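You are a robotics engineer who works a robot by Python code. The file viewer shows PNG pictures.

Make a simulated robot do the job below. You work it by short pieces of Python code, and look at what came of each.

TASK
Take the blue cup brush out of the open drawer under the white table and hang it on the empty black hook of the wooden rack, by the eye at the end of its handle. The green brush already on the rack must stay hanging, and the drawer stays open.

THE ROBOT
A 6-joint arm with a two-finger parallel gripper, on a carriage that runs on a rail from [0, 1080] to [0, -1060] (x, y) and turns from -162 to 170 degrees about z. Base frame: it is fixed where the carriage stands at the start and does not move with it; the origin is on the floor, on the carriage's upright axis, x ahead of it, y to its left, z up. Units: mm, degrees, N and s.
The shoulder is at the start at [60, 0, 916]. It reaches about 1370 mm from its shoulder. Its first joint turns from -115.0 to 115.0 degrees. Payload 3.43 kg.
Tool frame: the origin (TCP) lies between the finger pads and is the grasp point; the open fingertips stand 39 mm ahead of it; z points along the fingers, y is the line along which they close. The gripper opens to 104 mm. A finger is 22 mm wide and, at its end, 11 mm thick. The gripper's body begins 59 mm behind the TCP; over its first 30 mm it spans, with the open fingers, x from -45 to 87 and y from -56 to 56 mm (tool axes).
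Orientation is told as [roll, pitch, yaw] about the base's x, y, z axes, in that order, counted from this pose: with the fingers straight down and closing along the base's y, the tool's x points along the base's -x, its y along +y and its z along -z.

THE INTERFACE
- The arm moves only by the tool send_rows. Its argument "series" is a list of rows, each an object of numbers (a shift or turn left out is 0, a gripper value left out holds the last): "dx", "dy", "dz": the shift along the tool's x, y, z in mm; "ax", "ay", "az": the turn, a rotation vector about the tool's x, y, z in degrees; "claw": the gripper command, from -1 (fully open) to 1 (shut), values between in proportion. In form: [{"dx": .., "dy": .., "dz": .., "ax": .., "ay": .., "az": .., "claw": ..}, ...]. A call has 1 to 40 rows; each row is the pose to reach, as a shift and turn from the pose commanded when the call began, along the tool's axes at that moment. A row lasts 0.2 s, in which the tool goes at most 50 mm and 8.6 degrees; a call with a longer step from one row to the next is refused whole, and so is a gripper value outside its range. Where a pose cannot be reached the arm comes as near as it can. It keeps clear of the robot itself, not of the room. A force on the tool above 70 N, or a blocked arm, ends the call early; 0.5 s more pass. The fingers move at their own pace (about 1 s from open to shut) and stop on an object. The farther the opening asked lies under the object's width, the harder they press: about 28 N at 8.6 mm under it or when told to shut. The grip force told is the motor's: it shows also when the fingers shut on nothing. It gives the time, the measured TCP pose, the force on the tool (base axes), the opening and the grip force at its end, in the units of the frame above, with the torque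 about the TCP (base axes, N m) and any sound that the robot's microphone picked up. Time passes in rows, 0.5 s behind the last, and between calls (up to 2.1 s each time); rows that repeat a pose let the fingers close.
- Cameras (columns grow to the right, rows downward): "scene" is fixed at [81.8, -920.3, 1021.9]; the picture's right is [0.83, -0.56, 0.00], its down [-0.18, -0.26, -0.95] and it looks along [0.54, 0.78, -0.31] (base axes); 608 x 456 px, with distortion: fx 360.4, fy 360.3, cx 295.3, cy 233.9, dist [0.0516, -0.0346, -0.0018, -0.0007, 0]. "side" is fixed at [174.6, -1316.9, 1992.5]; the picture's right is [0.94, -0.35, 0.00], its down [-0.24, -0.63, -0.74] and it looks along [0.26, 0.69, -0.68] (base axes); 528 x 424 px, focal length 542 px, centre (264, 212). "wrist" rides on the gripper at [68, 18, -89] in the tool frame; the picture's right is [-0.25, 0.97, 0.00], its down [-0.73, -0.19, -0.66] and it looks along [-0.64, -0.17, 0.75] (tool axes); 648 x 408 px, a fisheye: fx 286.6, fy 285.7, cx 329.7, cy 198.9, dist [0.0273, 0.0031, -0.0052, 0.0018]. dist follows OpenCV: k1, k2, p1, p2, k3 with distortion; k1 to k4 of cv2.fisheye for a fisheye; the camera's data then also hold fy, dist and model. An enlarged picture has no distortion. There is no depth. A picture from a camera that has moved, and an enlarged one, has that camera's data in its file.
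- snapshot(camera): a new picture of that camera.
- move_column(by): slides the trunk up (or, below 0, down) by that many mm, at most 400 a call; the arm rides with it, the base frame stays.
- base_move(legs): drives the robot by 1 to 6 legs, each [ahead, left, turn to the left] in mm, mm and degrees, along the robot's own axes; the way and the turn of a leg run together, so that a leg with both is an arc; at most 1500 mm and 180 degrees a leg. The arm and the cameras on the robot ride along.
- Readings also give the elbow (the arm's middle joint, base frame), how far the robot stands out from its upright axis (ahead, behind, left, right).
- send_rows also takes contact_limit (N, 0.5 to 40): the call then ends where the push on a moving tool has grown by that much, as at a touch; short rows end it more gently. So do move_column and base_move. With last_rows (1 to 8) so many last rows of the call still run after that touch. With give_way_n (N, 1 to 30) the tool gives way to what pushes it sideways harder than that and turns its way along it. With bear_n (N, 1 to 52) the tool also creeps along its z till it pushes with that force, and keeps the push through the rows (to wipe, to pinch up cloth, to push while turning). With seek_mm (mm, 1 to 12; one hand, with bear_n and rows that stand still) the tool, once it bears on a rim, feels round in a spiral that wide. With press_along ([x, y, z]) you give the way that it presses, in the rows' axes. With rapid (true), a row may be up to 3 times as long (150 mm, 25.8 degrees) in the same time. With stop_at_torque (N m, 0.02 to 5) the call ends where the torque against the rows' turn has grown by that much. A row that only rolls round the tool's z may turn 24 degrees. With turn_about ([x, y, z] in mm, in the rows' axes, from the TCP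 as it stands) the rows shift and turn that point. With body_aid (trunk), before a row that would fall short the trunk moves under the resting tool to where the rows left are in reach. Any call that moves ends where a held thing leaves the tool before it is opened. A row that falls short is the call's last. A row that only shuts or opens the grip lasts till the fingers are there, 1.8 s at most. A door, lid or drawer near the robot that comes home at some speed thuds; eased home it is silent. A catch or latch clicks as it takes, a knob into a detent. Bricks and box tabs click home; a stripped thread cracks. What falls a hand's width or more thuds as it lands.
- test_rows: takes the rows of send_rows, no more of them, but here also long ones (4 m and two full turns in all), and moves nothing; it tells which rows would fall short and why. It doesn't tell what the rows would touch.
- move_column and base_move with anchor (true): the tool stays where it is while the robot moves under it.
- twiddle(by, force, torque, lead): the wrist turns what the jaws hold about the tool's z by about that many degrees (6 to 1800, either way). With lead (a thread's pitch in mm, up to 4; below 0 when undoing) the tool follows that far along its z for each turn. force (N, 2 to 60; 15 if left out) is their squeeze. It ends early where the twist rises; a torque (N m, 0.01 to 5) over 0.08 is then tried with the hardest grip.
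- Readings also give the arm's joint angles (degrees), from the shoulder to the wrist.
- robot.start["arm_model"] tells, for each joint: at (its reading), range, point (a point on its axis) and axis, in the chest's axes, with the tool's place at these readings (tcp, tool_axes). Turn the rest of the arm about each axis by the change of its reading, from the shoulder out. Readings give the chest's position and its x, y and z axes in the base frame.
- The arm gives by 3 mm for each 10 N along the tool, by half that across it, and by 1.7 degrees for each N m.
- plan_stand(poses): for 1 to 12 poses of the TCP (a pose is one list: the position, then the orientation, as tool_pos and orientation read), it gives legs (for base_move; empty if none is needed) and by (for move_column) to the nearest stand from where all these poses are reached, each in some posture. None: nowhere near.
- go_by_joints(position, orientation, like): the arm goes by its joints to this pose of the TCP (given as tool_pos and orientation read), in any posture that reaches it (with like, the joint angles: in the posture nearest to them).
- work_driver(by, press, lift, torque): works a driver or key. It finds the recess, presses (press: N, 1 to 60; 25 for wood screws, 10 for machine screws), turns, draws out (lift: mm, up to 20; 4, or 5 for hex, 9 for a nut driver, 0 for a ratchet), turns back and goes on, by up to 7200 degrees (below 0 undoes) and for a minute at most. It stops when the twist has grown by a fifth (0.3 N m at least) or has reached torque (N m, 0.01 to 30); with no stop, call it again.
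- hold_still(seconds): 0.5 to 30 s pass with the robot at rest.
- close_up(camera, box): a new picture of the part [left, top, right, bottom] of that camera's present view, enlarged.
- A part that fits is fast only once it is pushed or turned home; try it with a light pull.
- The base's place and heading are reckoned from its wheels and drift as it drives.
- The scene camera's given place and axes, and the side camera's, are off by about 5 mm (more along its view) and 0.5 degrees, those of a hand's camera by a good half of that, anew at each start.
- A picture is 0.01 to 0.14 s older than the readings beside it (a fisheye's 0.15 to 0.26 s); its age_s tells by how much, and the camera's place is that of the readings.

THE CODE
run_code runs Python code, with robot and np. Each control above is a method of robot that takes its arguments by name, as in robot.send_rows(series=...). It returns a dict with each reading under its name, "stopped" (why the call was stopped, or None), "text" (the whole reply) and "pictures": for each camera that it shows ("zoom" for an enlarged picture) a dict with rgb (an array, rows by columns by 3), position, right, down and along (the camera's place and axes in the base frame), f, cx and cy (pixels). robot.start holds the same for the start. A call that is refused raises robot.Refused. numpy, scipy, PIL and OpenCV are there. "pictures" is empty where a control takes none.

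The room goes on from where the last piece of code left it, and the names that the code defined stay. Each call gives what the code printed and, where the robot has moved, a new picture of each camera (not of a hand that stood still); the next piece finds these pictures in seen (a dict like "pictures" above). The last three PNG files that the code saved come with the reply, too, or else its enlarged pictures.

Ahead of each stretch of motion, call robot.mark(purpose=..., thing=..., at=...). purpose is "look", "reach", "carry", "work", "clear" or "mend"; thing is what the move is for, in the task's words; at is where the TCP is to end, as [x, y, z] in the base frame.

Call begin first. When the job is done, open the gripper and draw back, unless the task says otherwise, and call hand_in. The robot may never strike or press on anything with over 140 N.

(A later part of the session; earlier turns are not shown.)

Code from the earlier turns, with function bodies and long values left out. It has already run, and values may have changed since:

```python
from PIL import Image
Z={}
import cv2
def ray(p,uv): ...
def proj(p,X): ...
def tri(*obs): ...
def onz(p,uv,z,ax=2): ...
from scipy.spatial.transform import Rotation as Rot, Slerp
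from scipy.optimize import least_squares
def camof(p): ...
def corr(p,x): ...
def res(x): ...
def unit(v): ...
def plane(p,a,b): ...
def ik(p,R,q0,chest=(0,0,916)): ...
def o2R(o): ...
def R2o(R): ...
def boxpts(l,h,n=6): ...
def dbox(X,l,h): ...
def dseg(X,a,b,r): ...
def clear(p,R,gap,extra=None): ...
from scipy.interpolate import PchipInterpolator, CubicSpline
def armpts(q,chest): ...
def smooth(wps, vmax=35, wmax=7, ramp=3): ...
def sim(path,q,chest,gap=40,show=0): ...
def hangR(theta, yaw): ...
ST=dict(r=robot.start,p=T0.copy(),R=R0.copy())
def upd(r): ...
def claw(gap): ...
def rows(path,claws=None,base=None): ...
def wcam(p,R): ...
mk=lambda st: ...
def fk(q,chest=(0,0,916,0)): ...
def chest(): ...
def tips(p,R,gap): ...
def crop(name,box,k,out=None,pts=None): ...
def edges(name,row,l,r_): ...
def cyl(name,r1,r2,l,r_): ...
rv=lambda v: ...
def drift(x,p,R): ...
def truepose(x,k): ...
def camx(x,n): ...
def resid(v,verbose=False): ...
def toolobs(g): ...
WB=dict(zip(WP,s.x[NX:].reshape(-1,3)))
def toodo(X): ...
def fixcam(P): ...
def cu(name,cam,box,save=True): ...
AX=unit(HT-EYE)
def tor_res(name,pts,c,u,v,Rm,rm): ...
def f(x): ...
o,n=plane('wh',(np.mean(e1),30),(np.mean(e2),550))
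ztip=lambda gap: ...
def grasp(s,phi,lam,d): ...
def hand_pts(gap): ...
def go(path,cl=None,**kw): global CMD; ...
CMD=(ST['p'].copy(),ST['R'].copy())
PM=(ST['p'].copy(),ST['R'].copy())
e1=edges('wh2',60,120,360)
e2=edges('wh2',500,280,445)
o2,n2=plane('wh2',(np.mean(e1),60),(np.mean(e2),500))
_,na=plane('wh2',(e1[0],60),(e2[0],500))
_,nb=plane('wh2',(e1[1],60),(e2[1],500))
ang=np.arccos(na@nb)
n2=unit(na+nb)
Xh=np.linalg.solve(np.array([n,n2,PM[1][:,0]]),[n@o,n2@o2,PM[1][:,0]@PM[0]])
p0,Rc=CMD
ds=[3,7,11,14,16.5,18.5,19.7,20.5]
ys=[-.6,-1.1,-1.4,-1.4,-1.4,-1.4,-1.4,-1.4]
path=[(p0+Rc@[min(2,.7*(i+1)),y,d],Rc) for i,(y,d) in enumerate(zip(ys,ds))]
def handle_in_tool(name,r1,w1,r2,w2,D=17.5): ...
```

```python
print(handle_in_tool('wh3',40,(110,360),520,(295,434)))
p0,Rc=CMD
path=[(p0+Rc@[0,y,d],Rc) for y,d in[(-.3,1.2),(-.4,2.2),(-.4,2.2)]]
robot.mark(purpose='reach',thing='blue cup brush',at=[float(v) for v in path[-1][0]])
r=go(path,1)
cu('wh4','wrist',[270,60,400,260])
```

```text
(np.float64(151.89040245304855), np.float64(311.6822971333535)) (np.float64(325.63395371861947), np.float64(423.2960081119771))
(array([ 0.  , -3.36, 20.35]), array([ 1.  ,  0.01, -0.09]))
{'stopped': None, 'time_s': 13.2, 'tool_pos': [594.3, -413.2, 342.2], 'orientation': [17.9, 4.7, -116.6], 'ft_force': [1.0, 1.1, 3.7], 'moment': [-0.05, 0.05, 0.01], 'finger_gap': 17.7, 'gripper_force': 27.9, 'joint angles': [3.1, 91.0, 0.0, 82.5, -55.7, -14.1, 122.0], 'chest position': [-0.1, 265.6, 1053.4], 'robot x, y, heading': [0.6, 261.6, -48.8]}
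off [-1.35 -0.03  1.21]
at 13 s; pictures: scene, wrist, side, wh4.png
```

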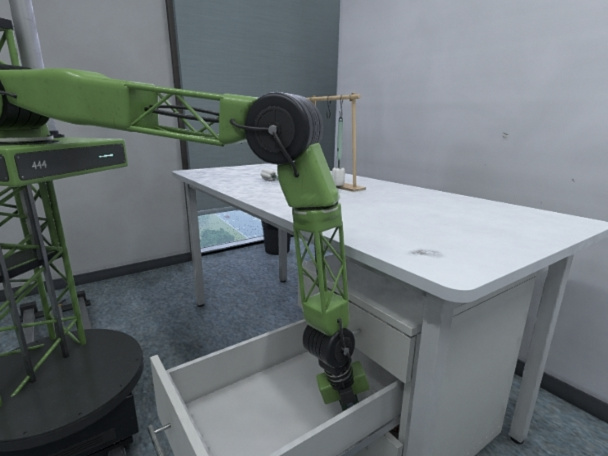

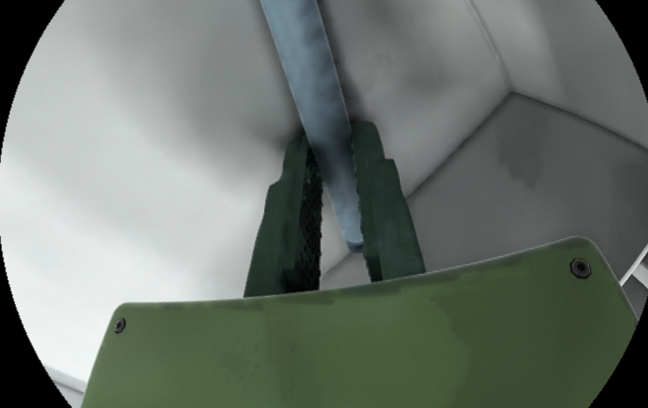

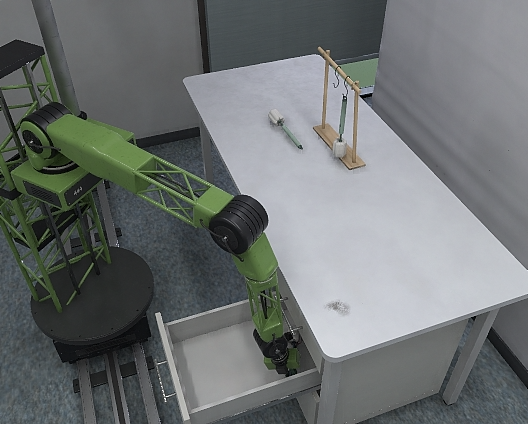

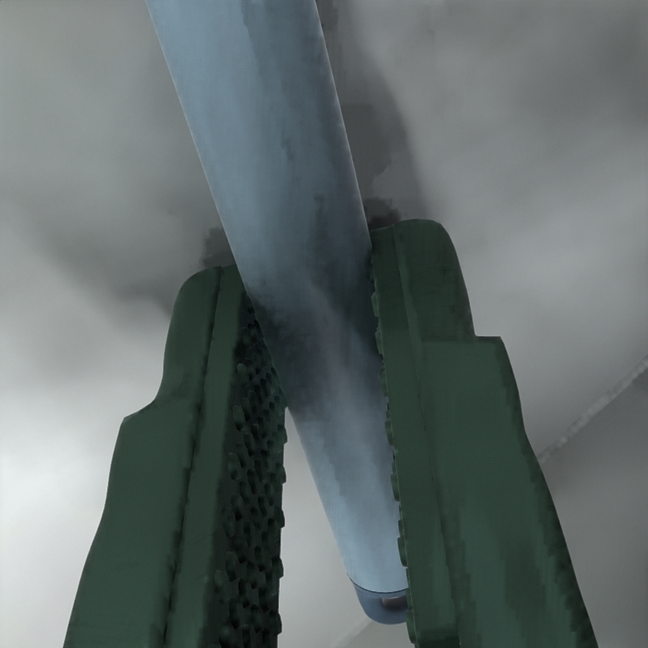

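```python
hp1=hand_pts
def hand_pts(gap):
    P=hp1(gap)
    if HOLD:
        P['handle']=(np.array([[x,0,15.] for x in range(-50,125,10)]),9);P['sponge']=(np.array([[x,0,15.] for x in range(130,185,10)]),28)
    return P
HOLD=True
HOOK=toodo(WB['hooktip']);print(HOOK)
ET=np.array([-61.,0,15])
p0,Rc=CMD
HR=hangR(75,16);Hp=HOOK+[0,0,18]-HR@ET;print(Hp,R2o(HR))
TURN=28
c0=np.array(chest()[:3])*[1,1,0];Hz=rv([0,0,TURN])
M2=np.array([720,190,1020.]);MR2=o2R([17,-5,-25])
M1=c0+Hz.T@(M2-c0);MR1=Hz.T@MR2;print(M1,R2o(MR1))
SL=Slerp([0,1],Rot.from_matrix([Rc,MR1]))
pa,_=smooth([(p0,Rc),(p0+[-10,6,12],Rc),([505,-383,415],Rc),([450,-345,560],SL(.05).as_matrix()),([455,-290,780],SL(.45).as_matrix()),([520,-215,935],SL(.8).as_matrix()),(M1,MR1)],36,7,ramp=5)
Q,w=sim(pa,np.array(ST['r']['joint angles']),chest(),gap=18,show=1)
print(robot.test_rows(series=rows(pa,1,CMD))['text'])
ch=list(chest());ch[3]+=TURN
pb,_=smooth([(M2,MR2),(Hp,HR)],30,6)
Q,w=sim(pb,Q[-1],ch,gap=18,show=2)
pc=[(HOOK+[15,0,-22]-hangR(t,16)@ET,hangR(t,16)) for t in range(75,-1,-5)]
Q,w=sim(pc,Q[-1],ch,gap=18,show=2)
```

```text
[ 994.37  206.32 1031.95]
[ 931.71  202.18 1048.09] [ 16. -15.   0.]
[ 600.22 -139.22 1020.  ] [ 17.  -5. -53.]
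0 [ 592. -411.  346.] [  3.  90.   0.  83. -55. -14. 121.] 0.0 (3.4, 'sponge', 'back') (24.6, 'fore', 'table')
1 [ 583. -406.  356.] [  3.  89.   0.  86. -52. -15. 117.] 0.0 (12.2, 'sponge', 'back') (30.1, 'fore', 'table')
2 [ 567. -401.  368.] [  4.  88.   0.  89. -47. -16. 112.] 0.0 (19.0, 'handle', 'near') (42.7, 'fore', 'table')
3 [ 544. -394.  383.] [  5.  87.   0.  93. -43. -18. 107.] 0.0 (25.0, 'handle', 'near') (61.6, 'fore', 'table')
4 [ 516. -387.  403.] [  7.  85.   0.  97. -39. -20. 101.] 0.0 (32.2, 'handle', 'near') (85.8, 'fore', 'table')
5 [ 496. -379.  429.] [  8.  83.   0. 101. -37. -22.  97.] 0.0 (40.9, 'handle', 'near') (104.2, 'fore', 'table')
6 [ 479. -370.  459.] [  8.  80.   0. 106. -35. -23.  94.] 0.0 (36.6, 'sponge', 'far') (120.8, 'fore', 'table')
7 [ 465. -362.  490.] [  9.  78.   0. 109. -34. -24.  92.] 0.0 (41.3, 'sponge', 'pull') (135.9, 'fore', 'table')
8 [ 455. -355.  522.] [ 10.  75.   0. 113. -34. -25.  90.] 0.0 (51.6, 'sponge', 'pull') (148.4, 'fore', 'table')
9 [ 450. -346.  555.] [ 10.  72.   0. 116. -34. -25.  89.] 0.0 (69.4, 'sponge', 'pull') (160.2, 'fore', 'table')
10 [ 450. -338.  589.] [  9.  69.   0. 119. -35. -24.  89.] 0.0 (91.7, 'sponge', 'pull') (172.6, 'fore', 'table')
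11 [ 450. -330.  623.] [  9.  66.   0. 121. -37. -24.  88.] 0.0 (94.5, 'sponge', 'apron') (189.3, 'fore', 'table')
12 [ 451. -323.  657.] [  9.  63.   0. 123. -40. -23.  88.] 0.0 (81.8, 'sponge', 'table') (209.3, 'fore', 'table')
13 [ 452. -315.  691.] [  8.  60.   0. 124. -44. -22.  87.] 0.0 (78.6, 'sponge', 'table') (231.8, 'fore', 'table')
14 [ 453. -306.  725.] [  8.  57.   0. 126. -49. -21.  88.] 0.0 (86.8, 'sponge', 'table') (256.2, 'fore', 'table')
15 [ 454. -297.  758.] [  8.  54.   0. 127. -55. -19.  90.] 0.0 (100.3, 'sponge', 'table') (281.7, 'fore', 'table')
16 [ 456. -286.  791.] [  7.  51.   0. 128. -62. -18.  93.] 0.0 (110.0, 'fing', 'table') (307.7, 'fore', 'table')
17 [ 463. -274.  823.] [  6.  48.   0. 129. -70. -17.  97.] 0.0 (116.2, 'fing', 'table') (331.0, 'fore', 'table')
18 [ 474. -260.  853.] [  5.  45.   0. 129. -78. -17. 104.] 0.1 (126.5, 'fing', 'table') (352.1, 'fore', 'table')
19 [ 488. -246.  882.] [  3.  42.   0. 129. -88. -16. 111.] 0.5 (138.0, 'handle', 'table') (371.8, 'fore', 'table')
20 [ 504. -231.  909.] [  1.  40.   0. 129. -98. -16. 120.] 0.1 (153.4, 'handle', 'table') (391.1, 'fore', 'table')
21 [ 520. -215.  935.] [  -1.   37.    0.  128. -108.  -17.  128.] 0.0 (172.5, 'handle', 'table') (410.2, 'fore', 'table')
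22 [ 538. -197.  960.] [  -3.   35.    0.  128. -116.  -18.  135.] 0.1 (190.0, 'sponge', 'table') (428.4, 'fore', 'table')
23 [ 557. -178.  982.] [  -6.   34.    0.  127. -124.  -19.  142.] 0.0 (202.8, 'sponge', 'table') (444.9, 'fore', 'table')
24 [ 574. -163.  998.] [  -8.   32.    0.  126. -129.  -20.  147.] 0.0 (212.5, 'sponge', 'table') (457.1, 'fore', 'table')
25 [ 587. -151. 1009.] [ -10.   32.    0.  125. -132.  -21.  150.] 0.0 (219.5, 'sponge', 'table') (465.7, 'fore', 'table')
26 [ 596. -143. 1017.] [ -11.   31.    0.  124. -134.  -21.  152.] 0.0 (224.1, 'sponge', 'table') (471.3, 'fore', 'table')
27 [ 600. -139. 1020.] [ -11.   31.    0.  124. -135.  -21.  153.] 0.0 (226.4, 'sponge', 'table') (474.0, 'fore', 'table')
every row is in reach
0 [ 729.  191. 1021.] [ -11.   31.    0.  123. -136.  -22.  153.] 0.0 (214.9, 'sponge', 'table') (470.4, 'fore', 'table')
2 [ 773.  193. 1027.] [ -12.   33.    0.  118. -139.  -24.  152.] 0.0 (213.2, 'sponge', 'table') (473.8, 'fore', 'table')
4 [ 826.  196. 1034.] [ -13.   35.    0.  111. -143.  -27.  151.] 0.0 (212.5, 'sponge', 'table') (477.5, 'fore', 'table')
6 [ 879.  199. 1041.] [ -13.   37.    0.  104. -145.  -31.  148.] 0.0 (211.9, 'sponge', 'table') (480.8, 'fore', 'table')
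8 [ 923.  202. 1047.] [ -14.   40.    0.   98. -147.  -34.  146.] 0.0 (211.6, 'sponge', 'table') (483.3, 'fore', 'table')
9 [ 932.  202. 1048.] [ -14.   40.    0.   97. -148.  -35.  145.] 0.0 (211.6, 'sponge', 'table') (483.7, 'fore', 'table')
0 [ 947.  202. 1008.] [ -14.   43.    0.   96. -146.  -33.  143.] 0.0 (171.6, 'sponge', 'table') (445.0, 'fore', 'table')
2 [948. 202. 997.] [ -13.   43.    0.  101. -124.  -23.  119.] 0.0 (132.1, 'sponge', 'table') (424.5, 'fore', 'table')
4 [951. 202. 987.] [-13.  43.   0. 106. -85. -20.  78.] 0.0 (95.7, 'sponge', 'table') (398.5, 'fore', 'table')
6 [956. 202. 977.] [-13.  44.   0. 109. -53. -27.  44.] 0.0 (63.5, 'sponge', 'table') (367.6, 'fore', 'table')
8 [963. 202. 968.] [-13.  46.   0. 112. -38. -38.  27.] 0.0 (36.5, 'sponge', 'table') (333.0, 'fore', 'table')
10 [971. 202. 961.] [-13.  49.   0. 113. -31. -50.  17.] 0.0 (15.5, 'sponge', 'table') (295.5, 'fore', 'table')
12 [980. 202. 955.] [-13.  52.   0. 114. -27. -63.  11.] 0.0 (1.2, 'sponge', 'table') (256.6, 'fore', 'table')
14 [990. 202. 950.] [-13.  55.   0. 113. -25. -74.   6.] 0.0 (-6.1, 'sponge', 'table') (217.3, 'fore', 'table')
15 [995. 202. 949.] [-13.  57.   0. 112. -24. -80.   5.] 0.0 (-7.0, 'sponge', 'table') (198.0, 'fore', 'table')
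at 13 s; pictures: scene, wrist, side
```

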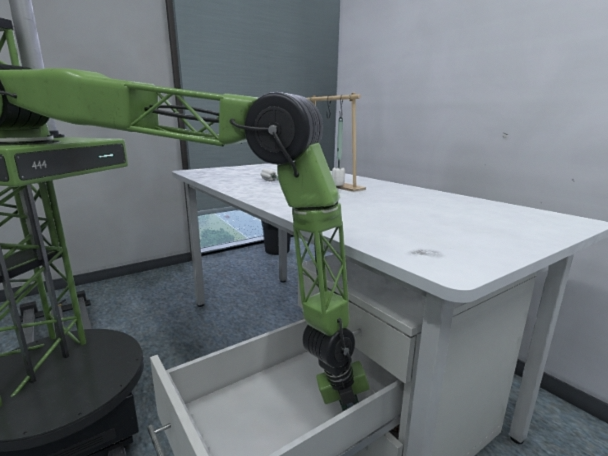

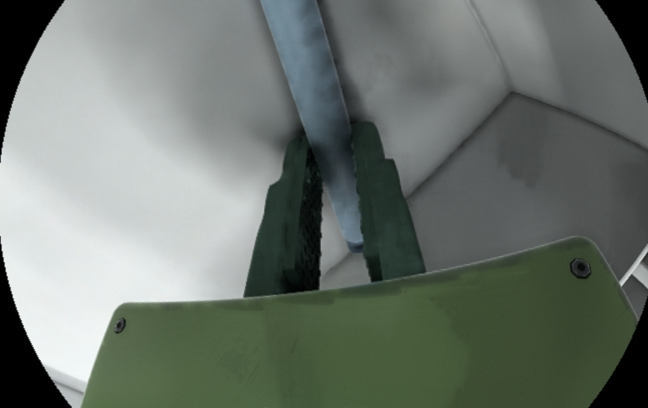

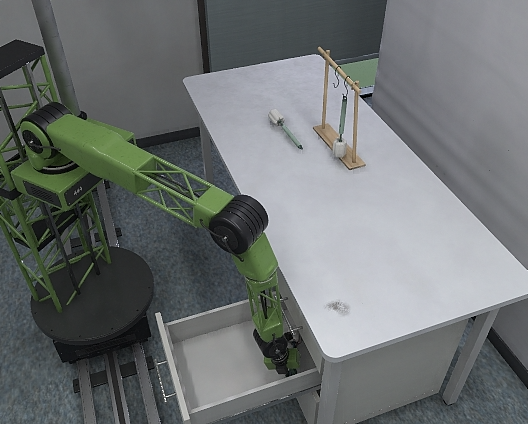

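```python
robot.mark(purpose='carry',thing='blue cup brush',at=[float(v) for v in Hp])
r=go(pa,1)
```

```text
{'stopped': None, 'time_s': 19.3, 'tool_pos': [595.5, -138.5, 1021.1], 'orientation': [17.1, -5.2, -53.0], 'ft_force': [0.1, 0.2, -0.6], 'moment': [-0.01, 0.01, 0.03], 'finger_gap': 17.7, 'gripper_force': 28.2, 'joint angles': [-11.0, 30.7, 0.0, 125.1, -132.6, -20.8, 150.4], 'chest position': [0.1, 265.5, 1053.4], 'robot x, y, heading': [0.6, 261.6, -48.8]}
off [-4.72  0.72  1.1 ]
at 19 s; pictures: scene, wrist, side
```

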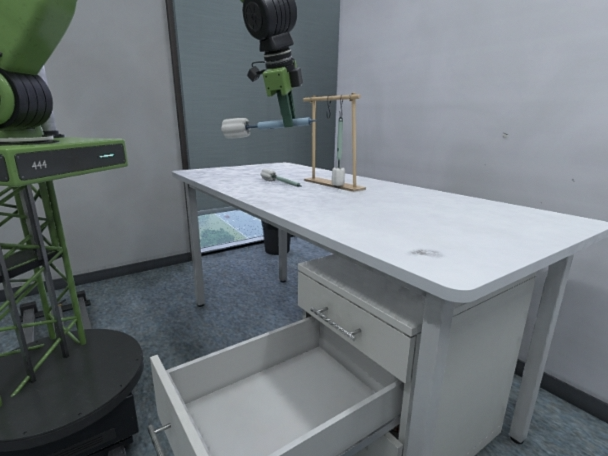

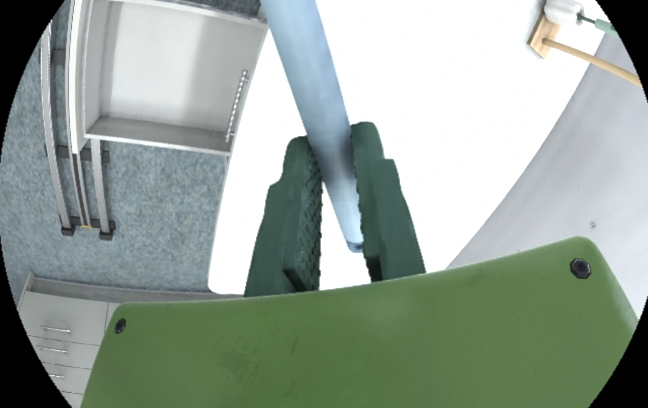

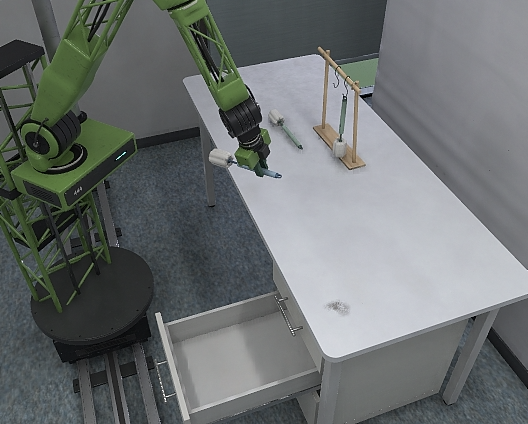

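```python
PN=(ST['p'].copy(),ST['R'].copy())
cu('sN','scene',[272,100,322,140]);cu('dN','side',[248,155,292,190]);cu('wN','wrist',[335,225,375,265])
E=PN[0]+PN[1]@ET
for nme in('sN','dN','wN'): print(nme,proj(nme,E),proj(nme,[PN[0]+PN[1]@[a,b*9.6,21.2] for b in(-1,1) for a in(-10.5,10.5)]))
```

```text
sN [[492.99 214.54]] [[260.15 278.24]
 [168.55 286.32]
 [285.15 249.35]
 [194.86 257.51]]
dN [[382.66 247.11]] [[193.05 237.79]
 [121.38 215.43]
 [231.43 179.7 ]
 [159.88 157.8 ]]
wN [[382.   344.17]] [[  39.21 -275.11]
 [ -73.7  -602.65]
 [ 380.02 -348.35]
 [ 303.03 -692.78]]
at 19 s; pictures: sN.png, dN.png, wN.png
```

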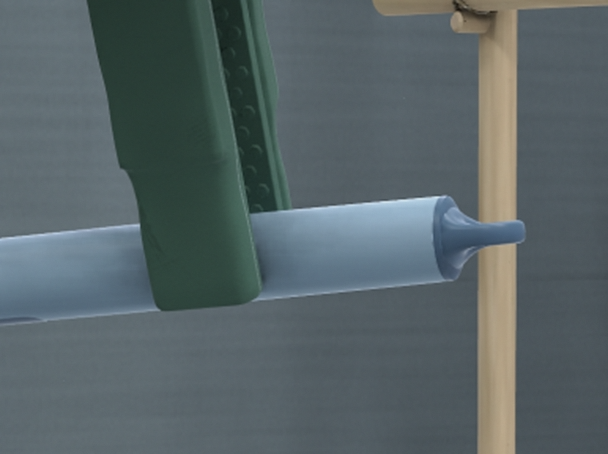

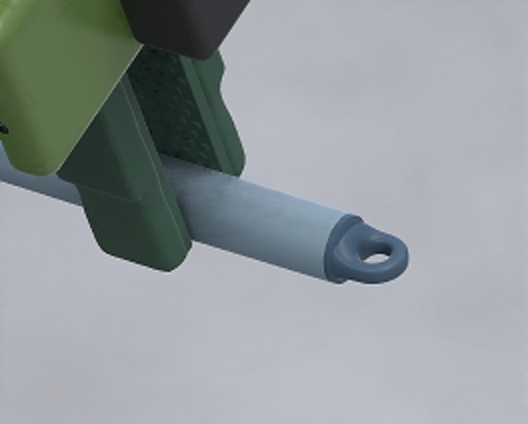

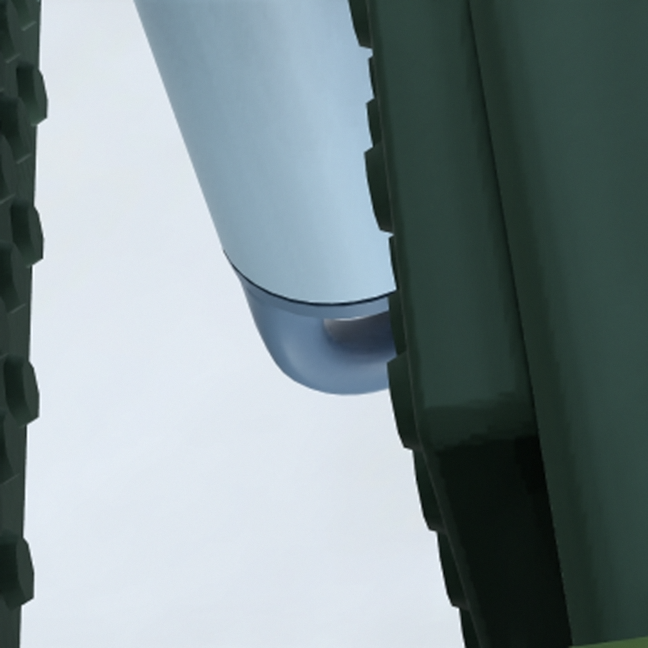

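```python
Xe,e=tri(('sN',(487,234)),('dN',(377,255)));Xf,e2=tri(('sN',(260,297)),('dN',(189,248)))
print(Xe,e,PN[1].T@(Xe-PN[0]),PN[1].T@(Xf-PN[0]),e2)
robot.mark(purpose='carry',thing='blue cup brush',at=[float(v) for v in Hp])
r=upd(robot.base_move(legs=[[0,0,TURN]]));CMD=(ST['p'].copy(),ST['R'].copy())
cu('sH','scene',[320,94,340,122]);cu('dH','side',[325,64,348,92])
```

```text
[ 635.87 -183.64 1008.52] [0.3, 0.3] [-58.96  -0.44  18.69] [ -9.63 -10.81  24.58] [0.6, 0.6]
{'stopped': None, 'time_s': 21.2, 'tool_pos': [714.7, 192.0, 1019.8], 'orientation': [17.3, -5.3, -24.8], 'ft_force': [0.7, -0.3, -0.7], 'moment': [0.04, -0.02, 0.03], 'finger_gap': 17.7, 'gripper_force': 28.1, 'joint angles': [-11.0, 30.7, 0.0, 125.1, -132.5, -20.9, 150.3], 'chest position': [0.0, 265.5, 1053.4], 'robot x, y, heading': [-1.5, 264.2, -20.3]}
at 21 s; pictures: scene, wrist, side, sH.png, dH.png
```

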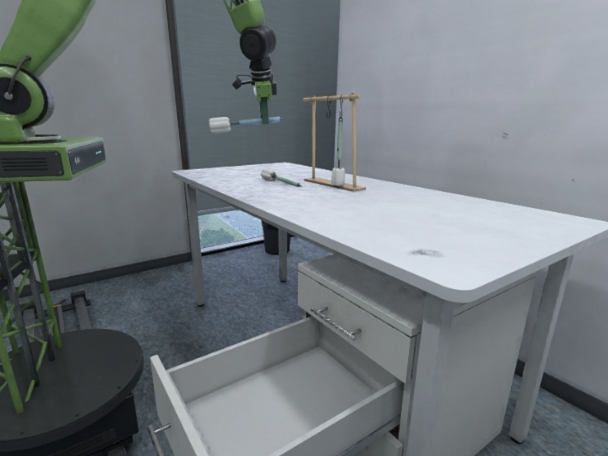

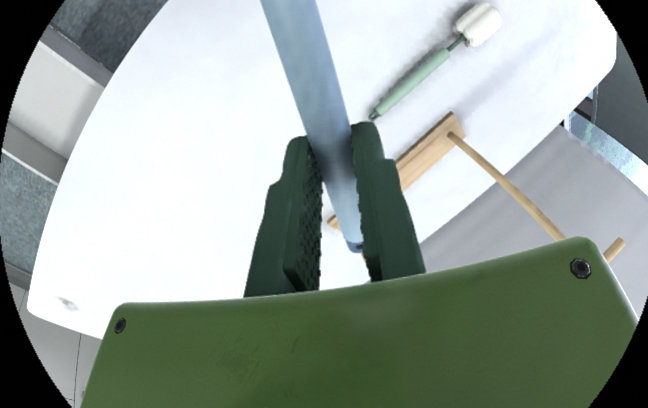

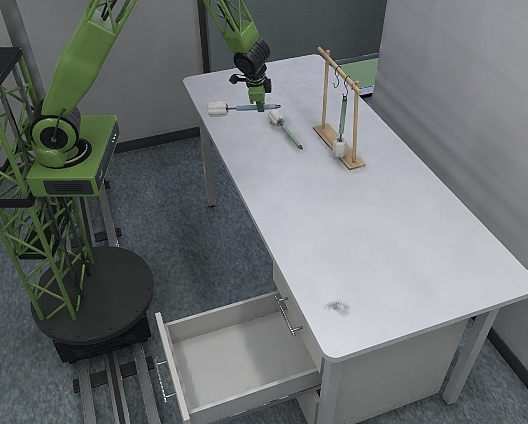

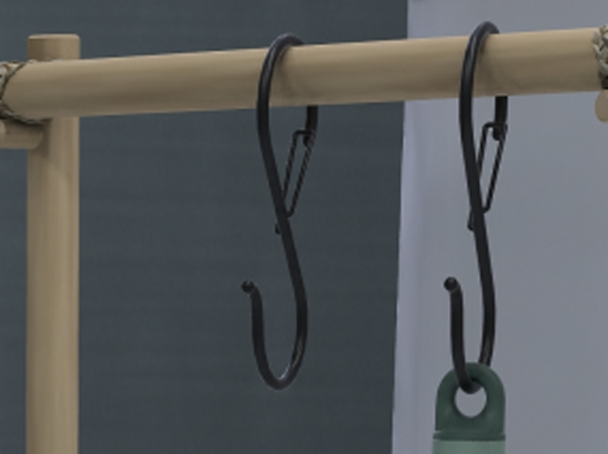

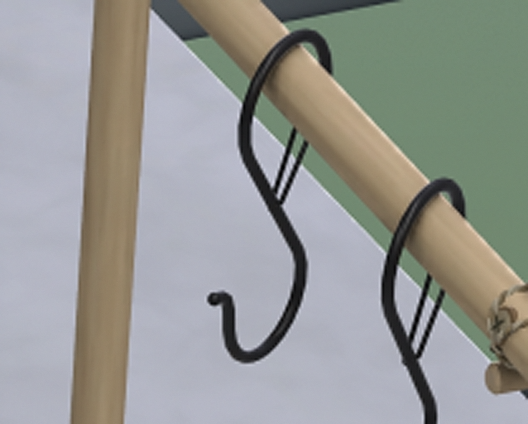

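```python
from scipy.ndimage import map_coordinates
def refine(name,pts):
    im=Z[name]['rgb'].astype(float).mean(2);pts=np.array(pts,float)
    t=np.r_[0,np.cumsum(np.linalg.norm(np.diff(pts,axis=0),axis=1))];cs=CubicSpline(t,pts);out=[]
    for u in np.arange(0,t[-1],4):
        c=cs(u);d=unit(cs(u,1));nn=np.array([-d[1],d[0]]);k=np.arange(-11,11.1,.25);P=c+k[:,None]*nn
        v=map_coordinates(im,[P[:,1],P[:,0]],order=1);thr=(v.min()+min(v[0],v[-1]))/2;i=np.where(v<thr)[0]
        out.append([*(c+nn*(k[i[0]]+k[i[-1]])/2),k[i[-1]]-k[i[0]]])
    return np.array(out)
cs_=refine('sH',[(256,302),(257,320),(259,345),(265,370),(278,384),(293,370),(301,342),(302,310),(297,280),(288,240)])
cd_=refine('dH',[(228,312),(228,330),(233,348),(248,357),(270,345),(290,315),(300,280),(300,255),(290,228)])
TIP,e=tri(('sH',(247.5,287)),('dH',(214,299)));print(TIP,e,'wire',np.median(cs_[:,2])/Z['sH']['f']*1370,np.median(cd_[:,2])/Z['dH']['f']*1915)
def onplane(name,uv,P0,nn):
    o,d=ray(name,uv);return o+d*((P0-o)@nn)/(d@nn)
def curves(x):
    nn=rv([x[1],0,x[0]])@[0,1,0];P0=TIP+nn*x[2]
    return [np.array([onplane(n_,uv[:2],P0,nn) for uv in c]) for n_,c in(('sH',cs_),('dH',cd_))]
def f(x):
    A,B=curves(x);return np.r_[np.min([dseg(B[1:-4],A[i],A[i+1],0) for i in range(len(A)-1)],0),x[2]*2,x[1]*.1]
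s=least_squares(f,[0,0,0]);print(s.x,s.cost);HP=s.x;A,B=curves(s.x);print((A-TIP)[::3])
cu('sO','scene',[262,108,290,132]);cu('dO','side',[260,93,290,119])
E=ST['p']+ST['R']@ET
for nme in('sO','dO'): print(nme,proj(nme,E))
```

```text
[ 994.07  205.91 1032.11] [0.1, 0.1] wire 2.4874674507997803 2.7436199139160866
[28.07 -0.06 -0.14] 1.4209458525125755
[[  5.04   2.52  -3.46]
 [  5.51   2.77  -6.22]
 [  5.99   3.03  -9.04]
 [  6.37   3.22 -11.85]
 [  7.35   3.74 -14.56]
 [  8.97   4.61 -17.25]
 [ 11.79   6.11 -20.15]
 [ 16.72   8.73 -22.5 ]
 [ 22.87  12.01 -22.34]
 [ 27.4   14.43 -19.63]
 [ 28.85  15.2  -16.62]
 [ 30.21  15.93 -13.99]
 [ 31.04  16.38 -11.26]
 [ 31.07  16.4   -8.42]
 [ 30.89  16.3   -5.57]
 [ 30.1   15.89  -2.75]
 [ 28.74  15.17   0.02]
 [ 26.87  14.17   2.74]
 [ 25.1   13.23   5.46]
 [ 23.54  12.4    8.2 ]
 [ 21.76  11.45  10.9 ]]
sO [[400.79 195.64]]
dO [[321.58 208.34]]
at 21 s; pictures: sO.png, dO.png
```

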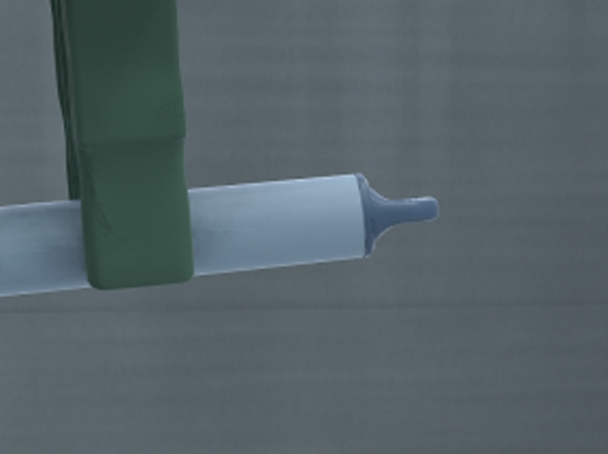

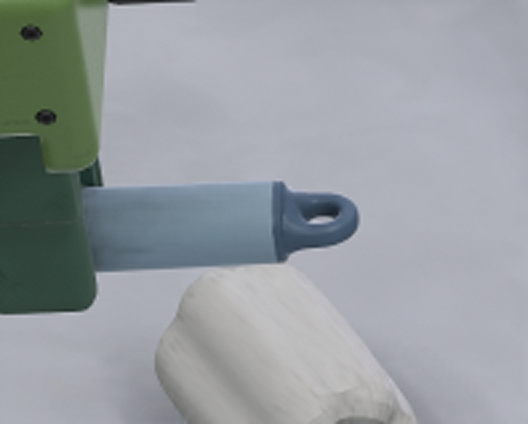

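```python
HU=rv([0,0,HP[0]])@[1,0,0];HN=rv([0,0,HP[0]])@[0,1,0];UP=np.array([0,0,1.])
def uz(X): return np.c_[(np.atleast_2d(X)-TIP)@HU,(np.atleast_2d(X)-TIP)@UP]
print(uz([onplane('sH',uv,TIP,HN) for uv in[(252,288.5),(255,293),(256.5,300)]]),uz([onplane('dH',uv,TIP,HN) for uv in[(221,297.5),(226,301),(228,309)]]),uz(B[::3]))
ctrl=np.r_[[[0,0],[2.6,-.5],[4.5,-1.8],[5.6,-4.0],[6.4,-7.5],[7.2,-11.5]],[[21.4+14.2*np.cos(a),-8.8+14.2*np.sin(a)] for a in np.radians(np.arange(210,400,20))],[[28.4,5.5],[24.6,11],[18,20]]]
t=np.r_[0,np.cumsum(np.linalg.norm(np.diff(ctrl,axis=0),axis=1))];HC=CubicSpline(t,ctrl);hs=np.arange(0,t[-1],.4);hc=HC(hs)
HK=np.outer(hc[:,0],HU)+np.outer(hc[:,1],UP);HRAD=np.where(hs<.1,1.85,1.35)
Image.fromarray(np.hstack([crop('sH',(225,260,325,400),5,pts=proj('sH',TIP+HK[::5])),crop('dH',(200,240,320,380),5,pts=proj('dH',TIP+HK[::5]))])).save('a.png')
def eye_sdf(P):   # x toward the handle, z along the hole
    rr=np.hypot(P[...,0],P[...,1]);d1=np.hypot(rr-6.0,P[...,2])-2.2
    q=np.stack([6.5-P[...,0],np.hypot(P[...,1],P[...,2])-8.75],-1);d2=np.linalg.norm(np.maximum(q,0),axis=-1)+np.minimum(q.max(-1),0)
    d3=np.hypot(rr-7.6,P[...,2])-(1+2.8*np.clip(P[...,0]/np.maximum(rr,1e-6),0,1))
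    return np.minimum(np.minimum(d1,d2),d3)
ROLL=17
def eyeR(R): return R@rv([ROLL,0,0])
def play(E,R): return (eye_sdf((HK[None]-np.atleast_2d(E)[:,None])@eyeR(R))-HRAD).min(1)
def thrR(el,psi,yawn=28):
    nz=np.cos(np.radians(el))*(rv([0,0,yawn])@[1,0,0])-np.sin(np.radians(el))*UP
    x=-(rv([0,0,psi])@[1,0,0]);x=unit(x-UP*(x@nz)/nz[2])
    return np.c_[x,np.cross(nz,x),nz]@rv([-ROLL,0,0])
def best_path(R,depths):
    Re=eyeR(R);g=np.array([(a,b) for a in np.arange(-7,6,.2) for b in np.arange(-4,4,.2)]);out=[]
    for d in depths:
        E=g[:,:1]*Re[:,0]+g[:,1:]*Re[:,1]+d*Re[:,2];w=HK[:75];i=np.argmin(abs(w@Re[:,2]-d))
        ok=np.linalg.norm((E-w[i])@Re[:,:2],axis=1)<3;c=play(E[ok],R);k=c.argmax();out.append([*E[ok][k],c[k]])
    return np.array(out)
def vis(E,R):
    p=E-R@ET;o=[]
    for nme in('sH','dH'):
        X=(E+np.outer(np.arange(20,400,4),unit(Z[nme]['position']-E))-p)@R
        o.append(round(min(dbox(X,[-24,-56,-118],[24,56,-59]).min(),dbox(X,[-46,-17,-110],[0,17,-66]).min(),dbox(X,[-11,-27,-60],[11,27,21]).min(),dseg(X,[0,0,-120],[0,0,-170],36).min(),(np.linalg.norm(X-[0,0,-214],axis=1)-62).min()),1))
    return o
for el in(50,58,65,72):
  for psi in(10,0,-10):
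    R=thrR(el,psi);bp=best_path(R,np.arange(0,13,2));qq,e=ik(TIP-R@ET,R,np.array([-13,43,0,101,-124,-23,119.]),chest())
    print(el,psi,bp[:,3],vis(TIP,R),qq.round())
```

```text
[[ 3.06 -0.35]
 [ 5.02 -1.38]
 [ 6.1  -2.99]] [[ 2.73 -0.72]
 [ 4.97 -2.57]
 [ 6.12 -5.14]] [[  6.13  -5.87]
 [  6.63  -9.17]
 [  7.55 -12.77]
 [  9.44 -16.53]
 [ 13.64 -20.55]
 [ 18.49 -22.54]
 [ 22.66 -22.77]
 [ 26.09 -21.81]
 [ 28.85 -20.46]
 [ 30.93 -18.67]
 [ 32.63 -16.59]
 [ 34.07 -14.28]
 [ 34.88 -11.55]
 [ 35.16  -8.54]
 [ 34.94  -5.3 ]
 [ 33.4   -1.61]
 [ 30.75   2.25]
 [ 27.97   6.02]]
50 10 [1.55 1.33 1.7  1.5  1.54 1.62 1.73] [np.float64(-12.6), np.float64(6.7)] [ -8.  45.   0. 103. -99. -41.  78.]
50 0 [1.55 1.35 1.73 1.64 1.62 1.67 1.71] [np.float64(-7.9), np.float64(12.6)] [ -8.  44.   0. 104. -94. -41.  82.]
50 -10 [1.53 1.35 1.81 1.83 1.76 1.67 1.72] [np.float64(-4.4), np.float64(19.0)] [ -9.  44.   0. 106. -88. -41.  85.]
58 10 [1.33 1.09 1.47 2.15 2.08 1.97 2.05] [np.float64(-4.0), np.float64(5.3)] [  -9.   44.    0.  100. -113.  -39.   95.]
58 0 [1.32 1.09 1.54 2.24 2.09 2.03 2.05] [np.float64(0.8), np.float64(11.8)] [  -9.   43.    0.  102. -107.  -38.   99.]
58 -10 [1.32 1.09 1.55 2.25 2.09 2.01 2.05] [np.float64(5.6), np.float64(17.1)] [ -10.   43.    0.  104. -100.  -37.  102.]
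65 10 [1.13 0.86 1.18 1.85 2.04 2.21 2.2 ] [np.float64(5.8), np.float64(-5.2)] [  -9.   43.    0.   98. -126.  -40.  111.]
65 0 [1.11 0.85 1.32 1.97 2.05 2.22 2.25] [np.float64(12.5), np.float64(7.4)] [ -10.   42.    0.  100. -120.  -38.  115.]
65 -10 [1.1  0.85 1.33 2.07 2.25 2.2  2.28] [np.float64(16.7), np.float64(19.5)] [ -11.   42.    0.  102. -114.  -35.  119.]
72 10 [0.87 0.6  1.   1.55 1.65 1.89 2.38] [np.float64(7.4), np.float64(-8.2)] [ -10.   43.    0.   95. -138.  -42.  125.]
72 0 [0.87 0.61 1.05 1.65 1.73 1.95 2.38] [np.float64(17.3), np.float64(3.1)] [ -11.   42.    0.   97. -133.  -39.  130.]
72 -10 [0.85 0.6  1.12 1.85 1.89 2.16 2.34] [np.float64(27.0), np.float64(18.9)] [ -12.   42.    0.   99. -128.  -36.  136.]
at 21 s; pictures: a.png
```

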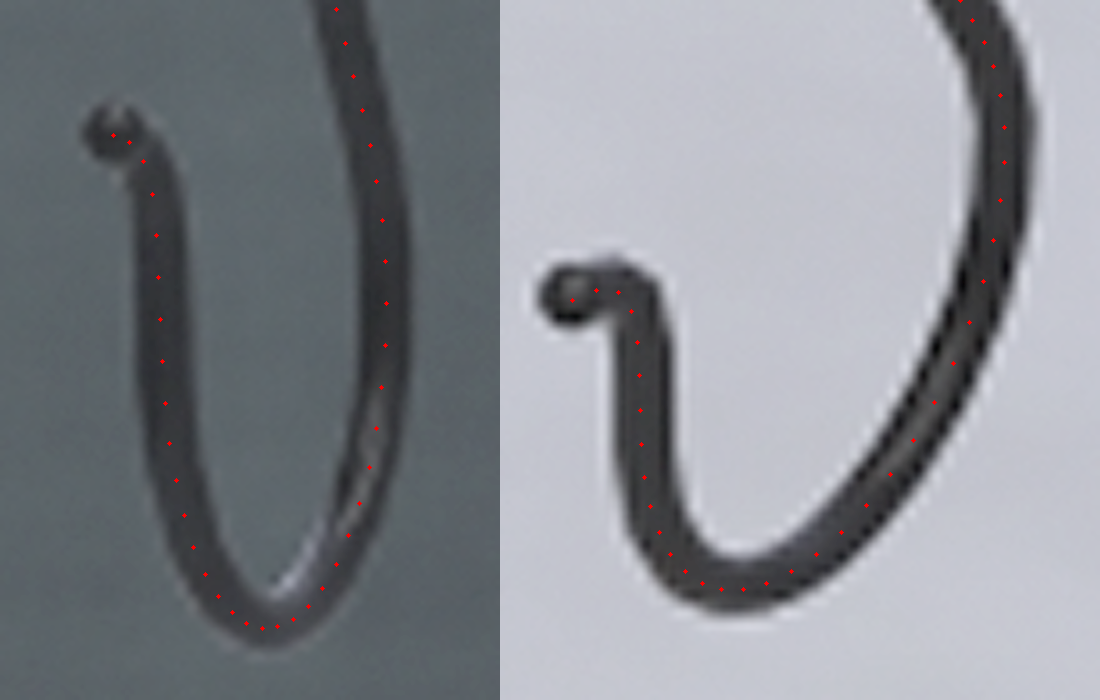

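```python
ET=np.array([-60.,0,15.3])
Xe,e=tri(('sO',(399,210)),('dO',(320,220)));OFF=Xe-(ST['p']+ST['R']@ET);print(OFF,e)
TR=thrR(59,-10);TE=eyeR(TR);print(R2o(TR))
E1=TIP-15*TE[:,2]
P1=E1-OFF-TR@ET
path,_=smooth([CMD,(P1+[-45,-6,14],TR),(P1,TR)],24,5,ramp=4)
Q,w=sim(path,np.array(ST['r']['joint angles']),chest(),gap=18,show=3)
print([round(float(play(p+R@ET+OFF-TIP,R)[0]),1) for p,R in path])
t_=robot.test_rows(series=rows(path,1,CMD))['text'];print(t_);assert 'every' in t_
robot.mark(purpose='carry',thing='blue cup brush',at=[float(v) for v in P1])
r=go(path,1)
cu('s1','scene',[314,94,338,122]);cu('d1','side',[319,66,346,94]);cu('w1','wrist',[315,205,385,275])
```

```text
[ 0.45 -0.37 -2.57] [0.0, 0.0]
[ 35.49 -25.34 -10.  ]
0 [ 718.  192. 1021.] [ -11.   31.    0.  125. -131.  -21.  148.] 0.0 (214.8, 'sponge', 'table') (469.8, 'fore', 'table')
3 [ 751.  192. 1034.] [  -9.   31.    0.  123. -114.  -25.  125.] 0.0 (207.6, 'sponge', 'table') (470.4, 'fore', 'table')
6 [ 807.  194. 1045.] [  -8.   34.    0.  118. -102.  -32.  104.] 0.0 (194.0, 'sponge', 'table') (460.0, 'fore', 'table')
9 [ 874.  198. 1047.] [  -8.   38.    0.  111. -101.  -37.  101.] 0.0 (183.2, 'sponge', 'table') (447.7, 'fore', 'table')
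12 [ 922.  203. 1035.] [  -9.   41.    0.  105. -103.  -37.  105.] 0.0 (171.2, 'sponge', 'table') (434.3, 'fore', 'table')
13 [ 927.  204. 1033.] [  -9.   41.    0.  104. -104.  -37.  106.] 0.0 (169.1, 'sponge', 'table') (432.0, 'fore', 'table')
[211.2, 203.0, 190.7, 174.2, 157.1, 139.0, 118.7, 98.3, 78.2, 58.6, 39.3, 23.8, 12.7, 7.2]
every row is in reach
{'stopped': None, 'time_s': 24.4, 'tool_pos': [926.2, 205.4, 1035.4], 'orientation': [35.6, -25.4, -10.1], 'ft_force': [0.2, 0.1, -0.3], 'moment': [0.02, 0.0, 0.01], 'finger_gap': 17.7, 'gripper_force': 27.5, 'joint angles': [-9.5, 41.1, 0.0, 104.3, -103.1, -36.9, 105.4], 'chest position': [0.0, 265.5, 1053.4], 'robot x, y, heading': [-1.4, 264.2, -20.3]}
off [-0.4   1.15  2.28]
at 24 s; pictures: scene, wrist, side, s1.png, d1.png, w1.png
```

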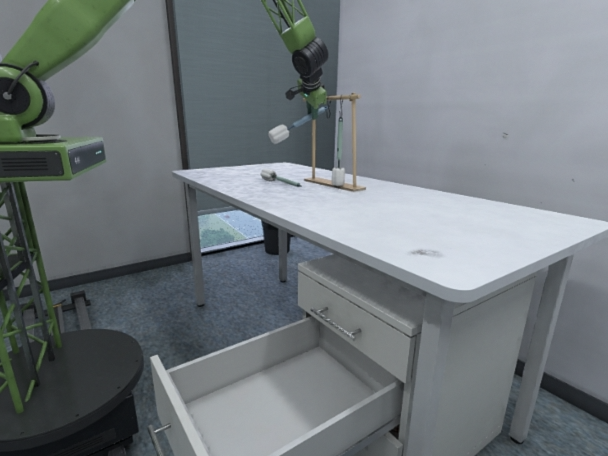

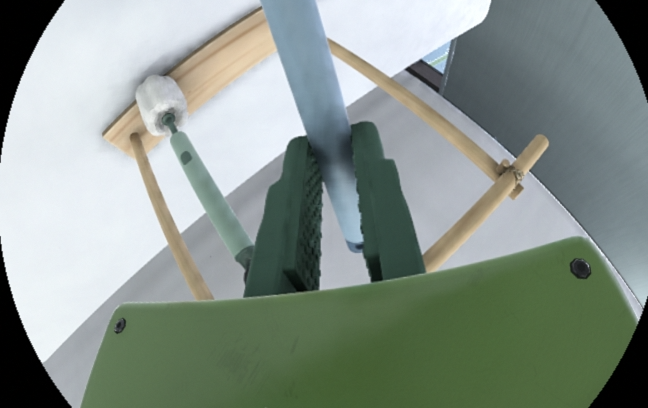

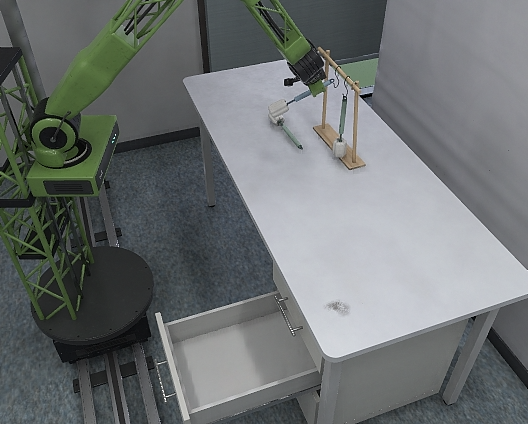

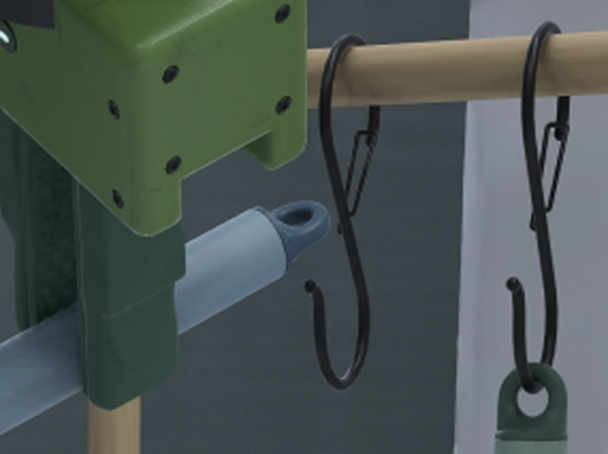

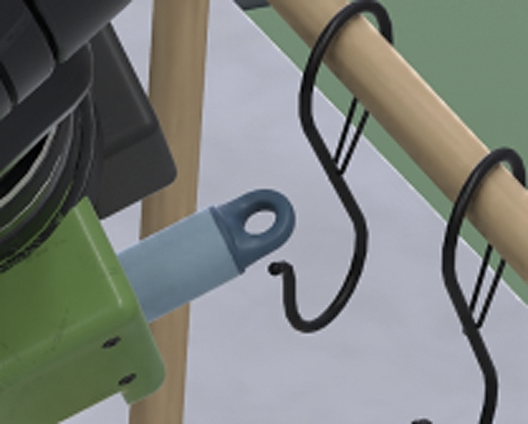

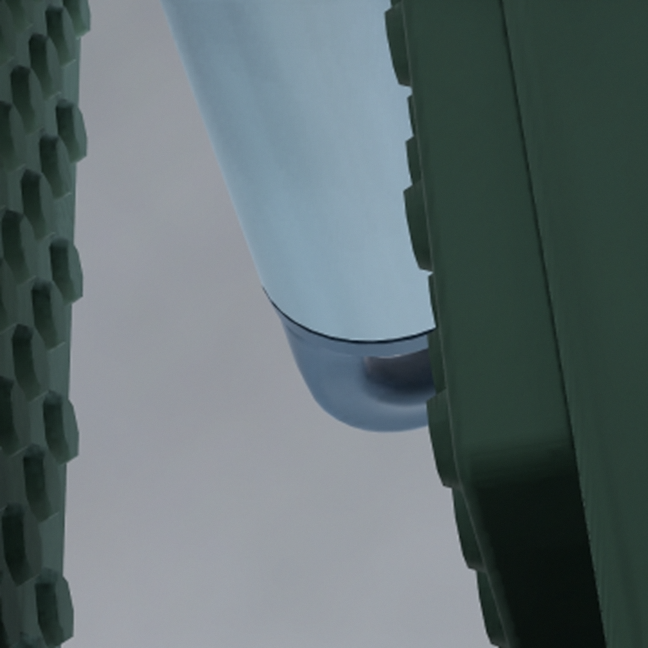

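```python
def overlay(name,E,R,half=55,k=5,hook=True):
    u,v=proj(name,E)[0].round().astype(int);v+=15;box=(u-half,v-half,u+half,v+half)
    c=crop(name,box,k,pts=proj(name,TIP+HK[::5]) if hook else None)
    Re=eyeR(R);m=np.zeros(c.shape[:2],np.uint8);P=Z[name]
    a,b=np.meshgrid(np.linspace(0,2*np.pi,500),np.linspace(0,2*np.pi,200))
    X=np.stack([(6+2.2*np.cos(b))*np.cos(a),(6+2.2*np.cos(b))*np.sin(a),2.2*np.sin(b)],-1).reshape(-1,3)
    a,b=np.meshgrid(np.linspace(0,2*np.pi,600),np.linspace(6.5,30,300))
    X=np.r_[X,np.stack([b,8.75*np.cos(a),8.75*np.sin(a)],-1).reshape(-1,3)]
    uv=((proj(name,E+X@Re.T)-box[:2]+.5)*k).astype(int);uv=uv[(uv>=0).all(1)&(uv<m.shape[0]).all(1)];m[uv[:,1],uv[:,0]]=255
    m=cv2.morphologyEx(m,cv2.MORPH_CLOSE,np.ones((5,5),np.uint8))
    cs,_=cv2.findContours(m,cv2.RETR_LIST,cv2.CHAIN_APPROX_NONE);cv2.drawContours(c,cs,-1,(255,255,0),1)
    return c
Xe,e=tri(('s1',(297,219)),('d1',(260,221.5)));Xt,e2=tri(('s1',(310,286.5)),('d1',(275,268.5)))
print(Xe,e,Xt,e2,TIP,'eye in hole axes',TE.T@(Xe-TIP),'OFF',Xe-(ST['p']+ST['R']@ET))
Image.fromarray(np.hstack([overlay(n_,Xe,ST['R'],60,4) for n_ in('s1','d1')])).save('a.png')
bp=best_path(TR,np.arange(-2,15,1.));print(np.c_[bp[:,:3]@TE,bp[:,3]])
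```

```text
[ 987.08  202.56 1047.55] [0.1, 0.1] [ 994.12  205.82 1032.22] [0.1, 0.1] [ 994.07  205.91 1032.11] eye in hole axes [ -0.92   0.99 -17.22] OFF [ 0.71 -1.17 -2.35]
[[ 0.    0.2  -2.    2.03]
 [-0.4   0.   -1.    1.59]
 [-0.6   0.2   0.    1.3 ]
 [-0.8   0.4   1.    1.1 ]
 [-1.    0.8   2.    1.08]
 [-1.4   0.8   3.    1.2 ]
 [-1.8   1.    4.    1.52]
 [-2.    1.6   5.    1.98]
 [-2.2   1.6   6.    2.26]
 [-2.    1.4   7.    2.17]
 [-1.8   1.2   8.    2.12]
 [-1.6   1.    9.    2.06]
 [-1.2   0.8  10.    2.01]
 [-1.    0.6  11.    2.06]
 [-0.6   0.6  12.    2.07]
 [-0.4   0.2  13.    2.13]
 [-0.2   0.   14.    2.21]]
at 24 s; pictures: a.png
```

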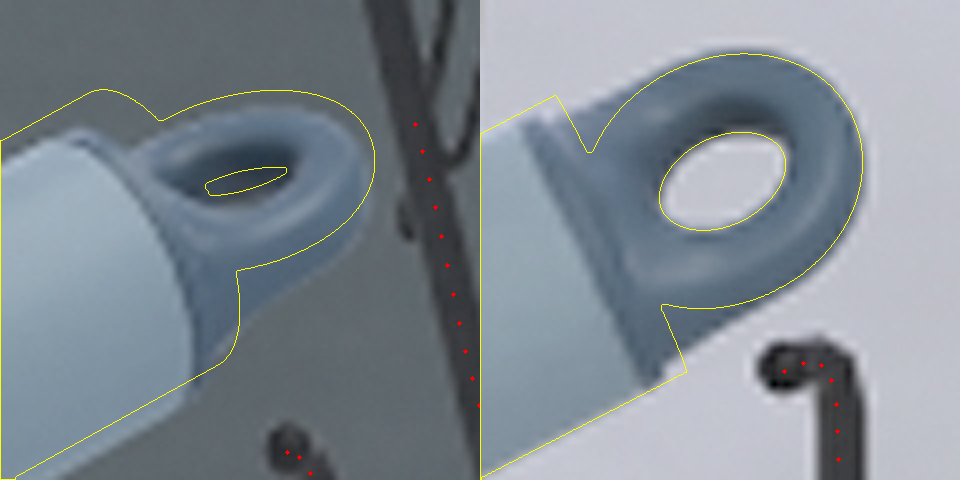

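```python
Xe,e=tri(('s1',(297,223.5)),('d1',(260,221.7)))
TIP=(TIP+Xt)/2
print(Xe,e,'eye in hole axes',TE.T@(Xe-TIP),'OFF',Xe-(ST['p']+ST['R']@ET))
Image.fromarray(np.hstack([overlay(n_,Xe,ST['R'],60,4) for n_ in('s1','d1')])).save('a.png')
```

```text
[ 987.94  203.82 1046.6 ] [0.0, 0.0] eye in hole axes [ -1.02   1.98 -15.66] OFF [ 1.57  0.09 -3.3 ]
at 24 s; pictures: a.png
```

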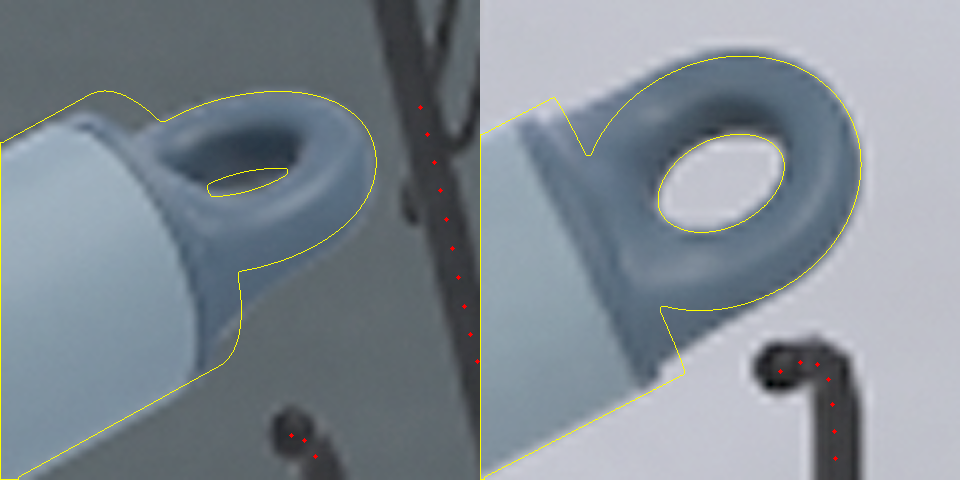

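```python
def eye_go(Es,Enow,Rs=None,cl=1,**kw):
    # Es: eye places (camera frame); rows are relative to the present pose
    Rn=ST['R'];pn=Enow-Rn@ET
    path=[(E-(Rn if Rs is None else Rs[i])@ET,Rn if Rs is None else Rs[i]) for i,E in enumerate(Es)]
    return upd(robot.send_rows(series=rows(path,cl,(pn,Rn)),**kw))
def look(tag,E):
    cu('s'+tag,'scene',[316,99,340,127],False);cu('d'+tag,'side',[320,70,347,98],False)
    Image.fromarray(np.vstack([np.hstack([overlay(n_+tag,E,ST['R'],60,4) for n_ in'sd']),
       np.hstack([crop(n_+tag,tuple(np.r_[proj(n_+tag,E)[0].round().astype(int)+[-60,-45],proj(n_+tag,E)[0].round().astype(int)+[60,75]]),4) for n_ in'sd'])])).save('a.png')
    print([proj(n_+tag,E) for n_ in'sd'])
OFF=Xe-(ST['p']+ST['R']@ET)
eyenow=lambda:ST['p']+ST['R']@ET+OFF
E2=TIP+TE@[0,.2,-3.5]
robot.mark(purpose='carry',thing='blue cup brush',at=[float(v) for v in E2-OFF-ST['R']@ET])
r=eye_go([Xe+(E2-Xe)*f for f in(.2,.5,.8,1)],Xe)
print(TE.T@(eyenow()-TIP));look('2',eyenow())
```

```text
{'stopped': None, 'time_s': 25.6, 'tool_pos': [930.6, 206.8, 1023.7], 'orientation': [35.6, -25.4, -10.1], 'ft_force': [0.1, 0.6, -1.1], 'moment': [0.05, -0.01, 0.0], 'finger_gap': 17.7, 'gripper_force': 28.4, 'joint angles': [-9.6, 42.0, 0.0, 104.0, -102.3, -36.7, 104.5], 'chest position': [0.2, 265.5, 1053.4], 'robot x, y, heading': [-1.5, 264.2, -20.3]}
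[ 0.29  0.11 -3.29]
[array([[274.62, 197.65]]), array([[255.03, 200.85]])]
at 26 s; pictures: scene, wrist, side, a.png
```

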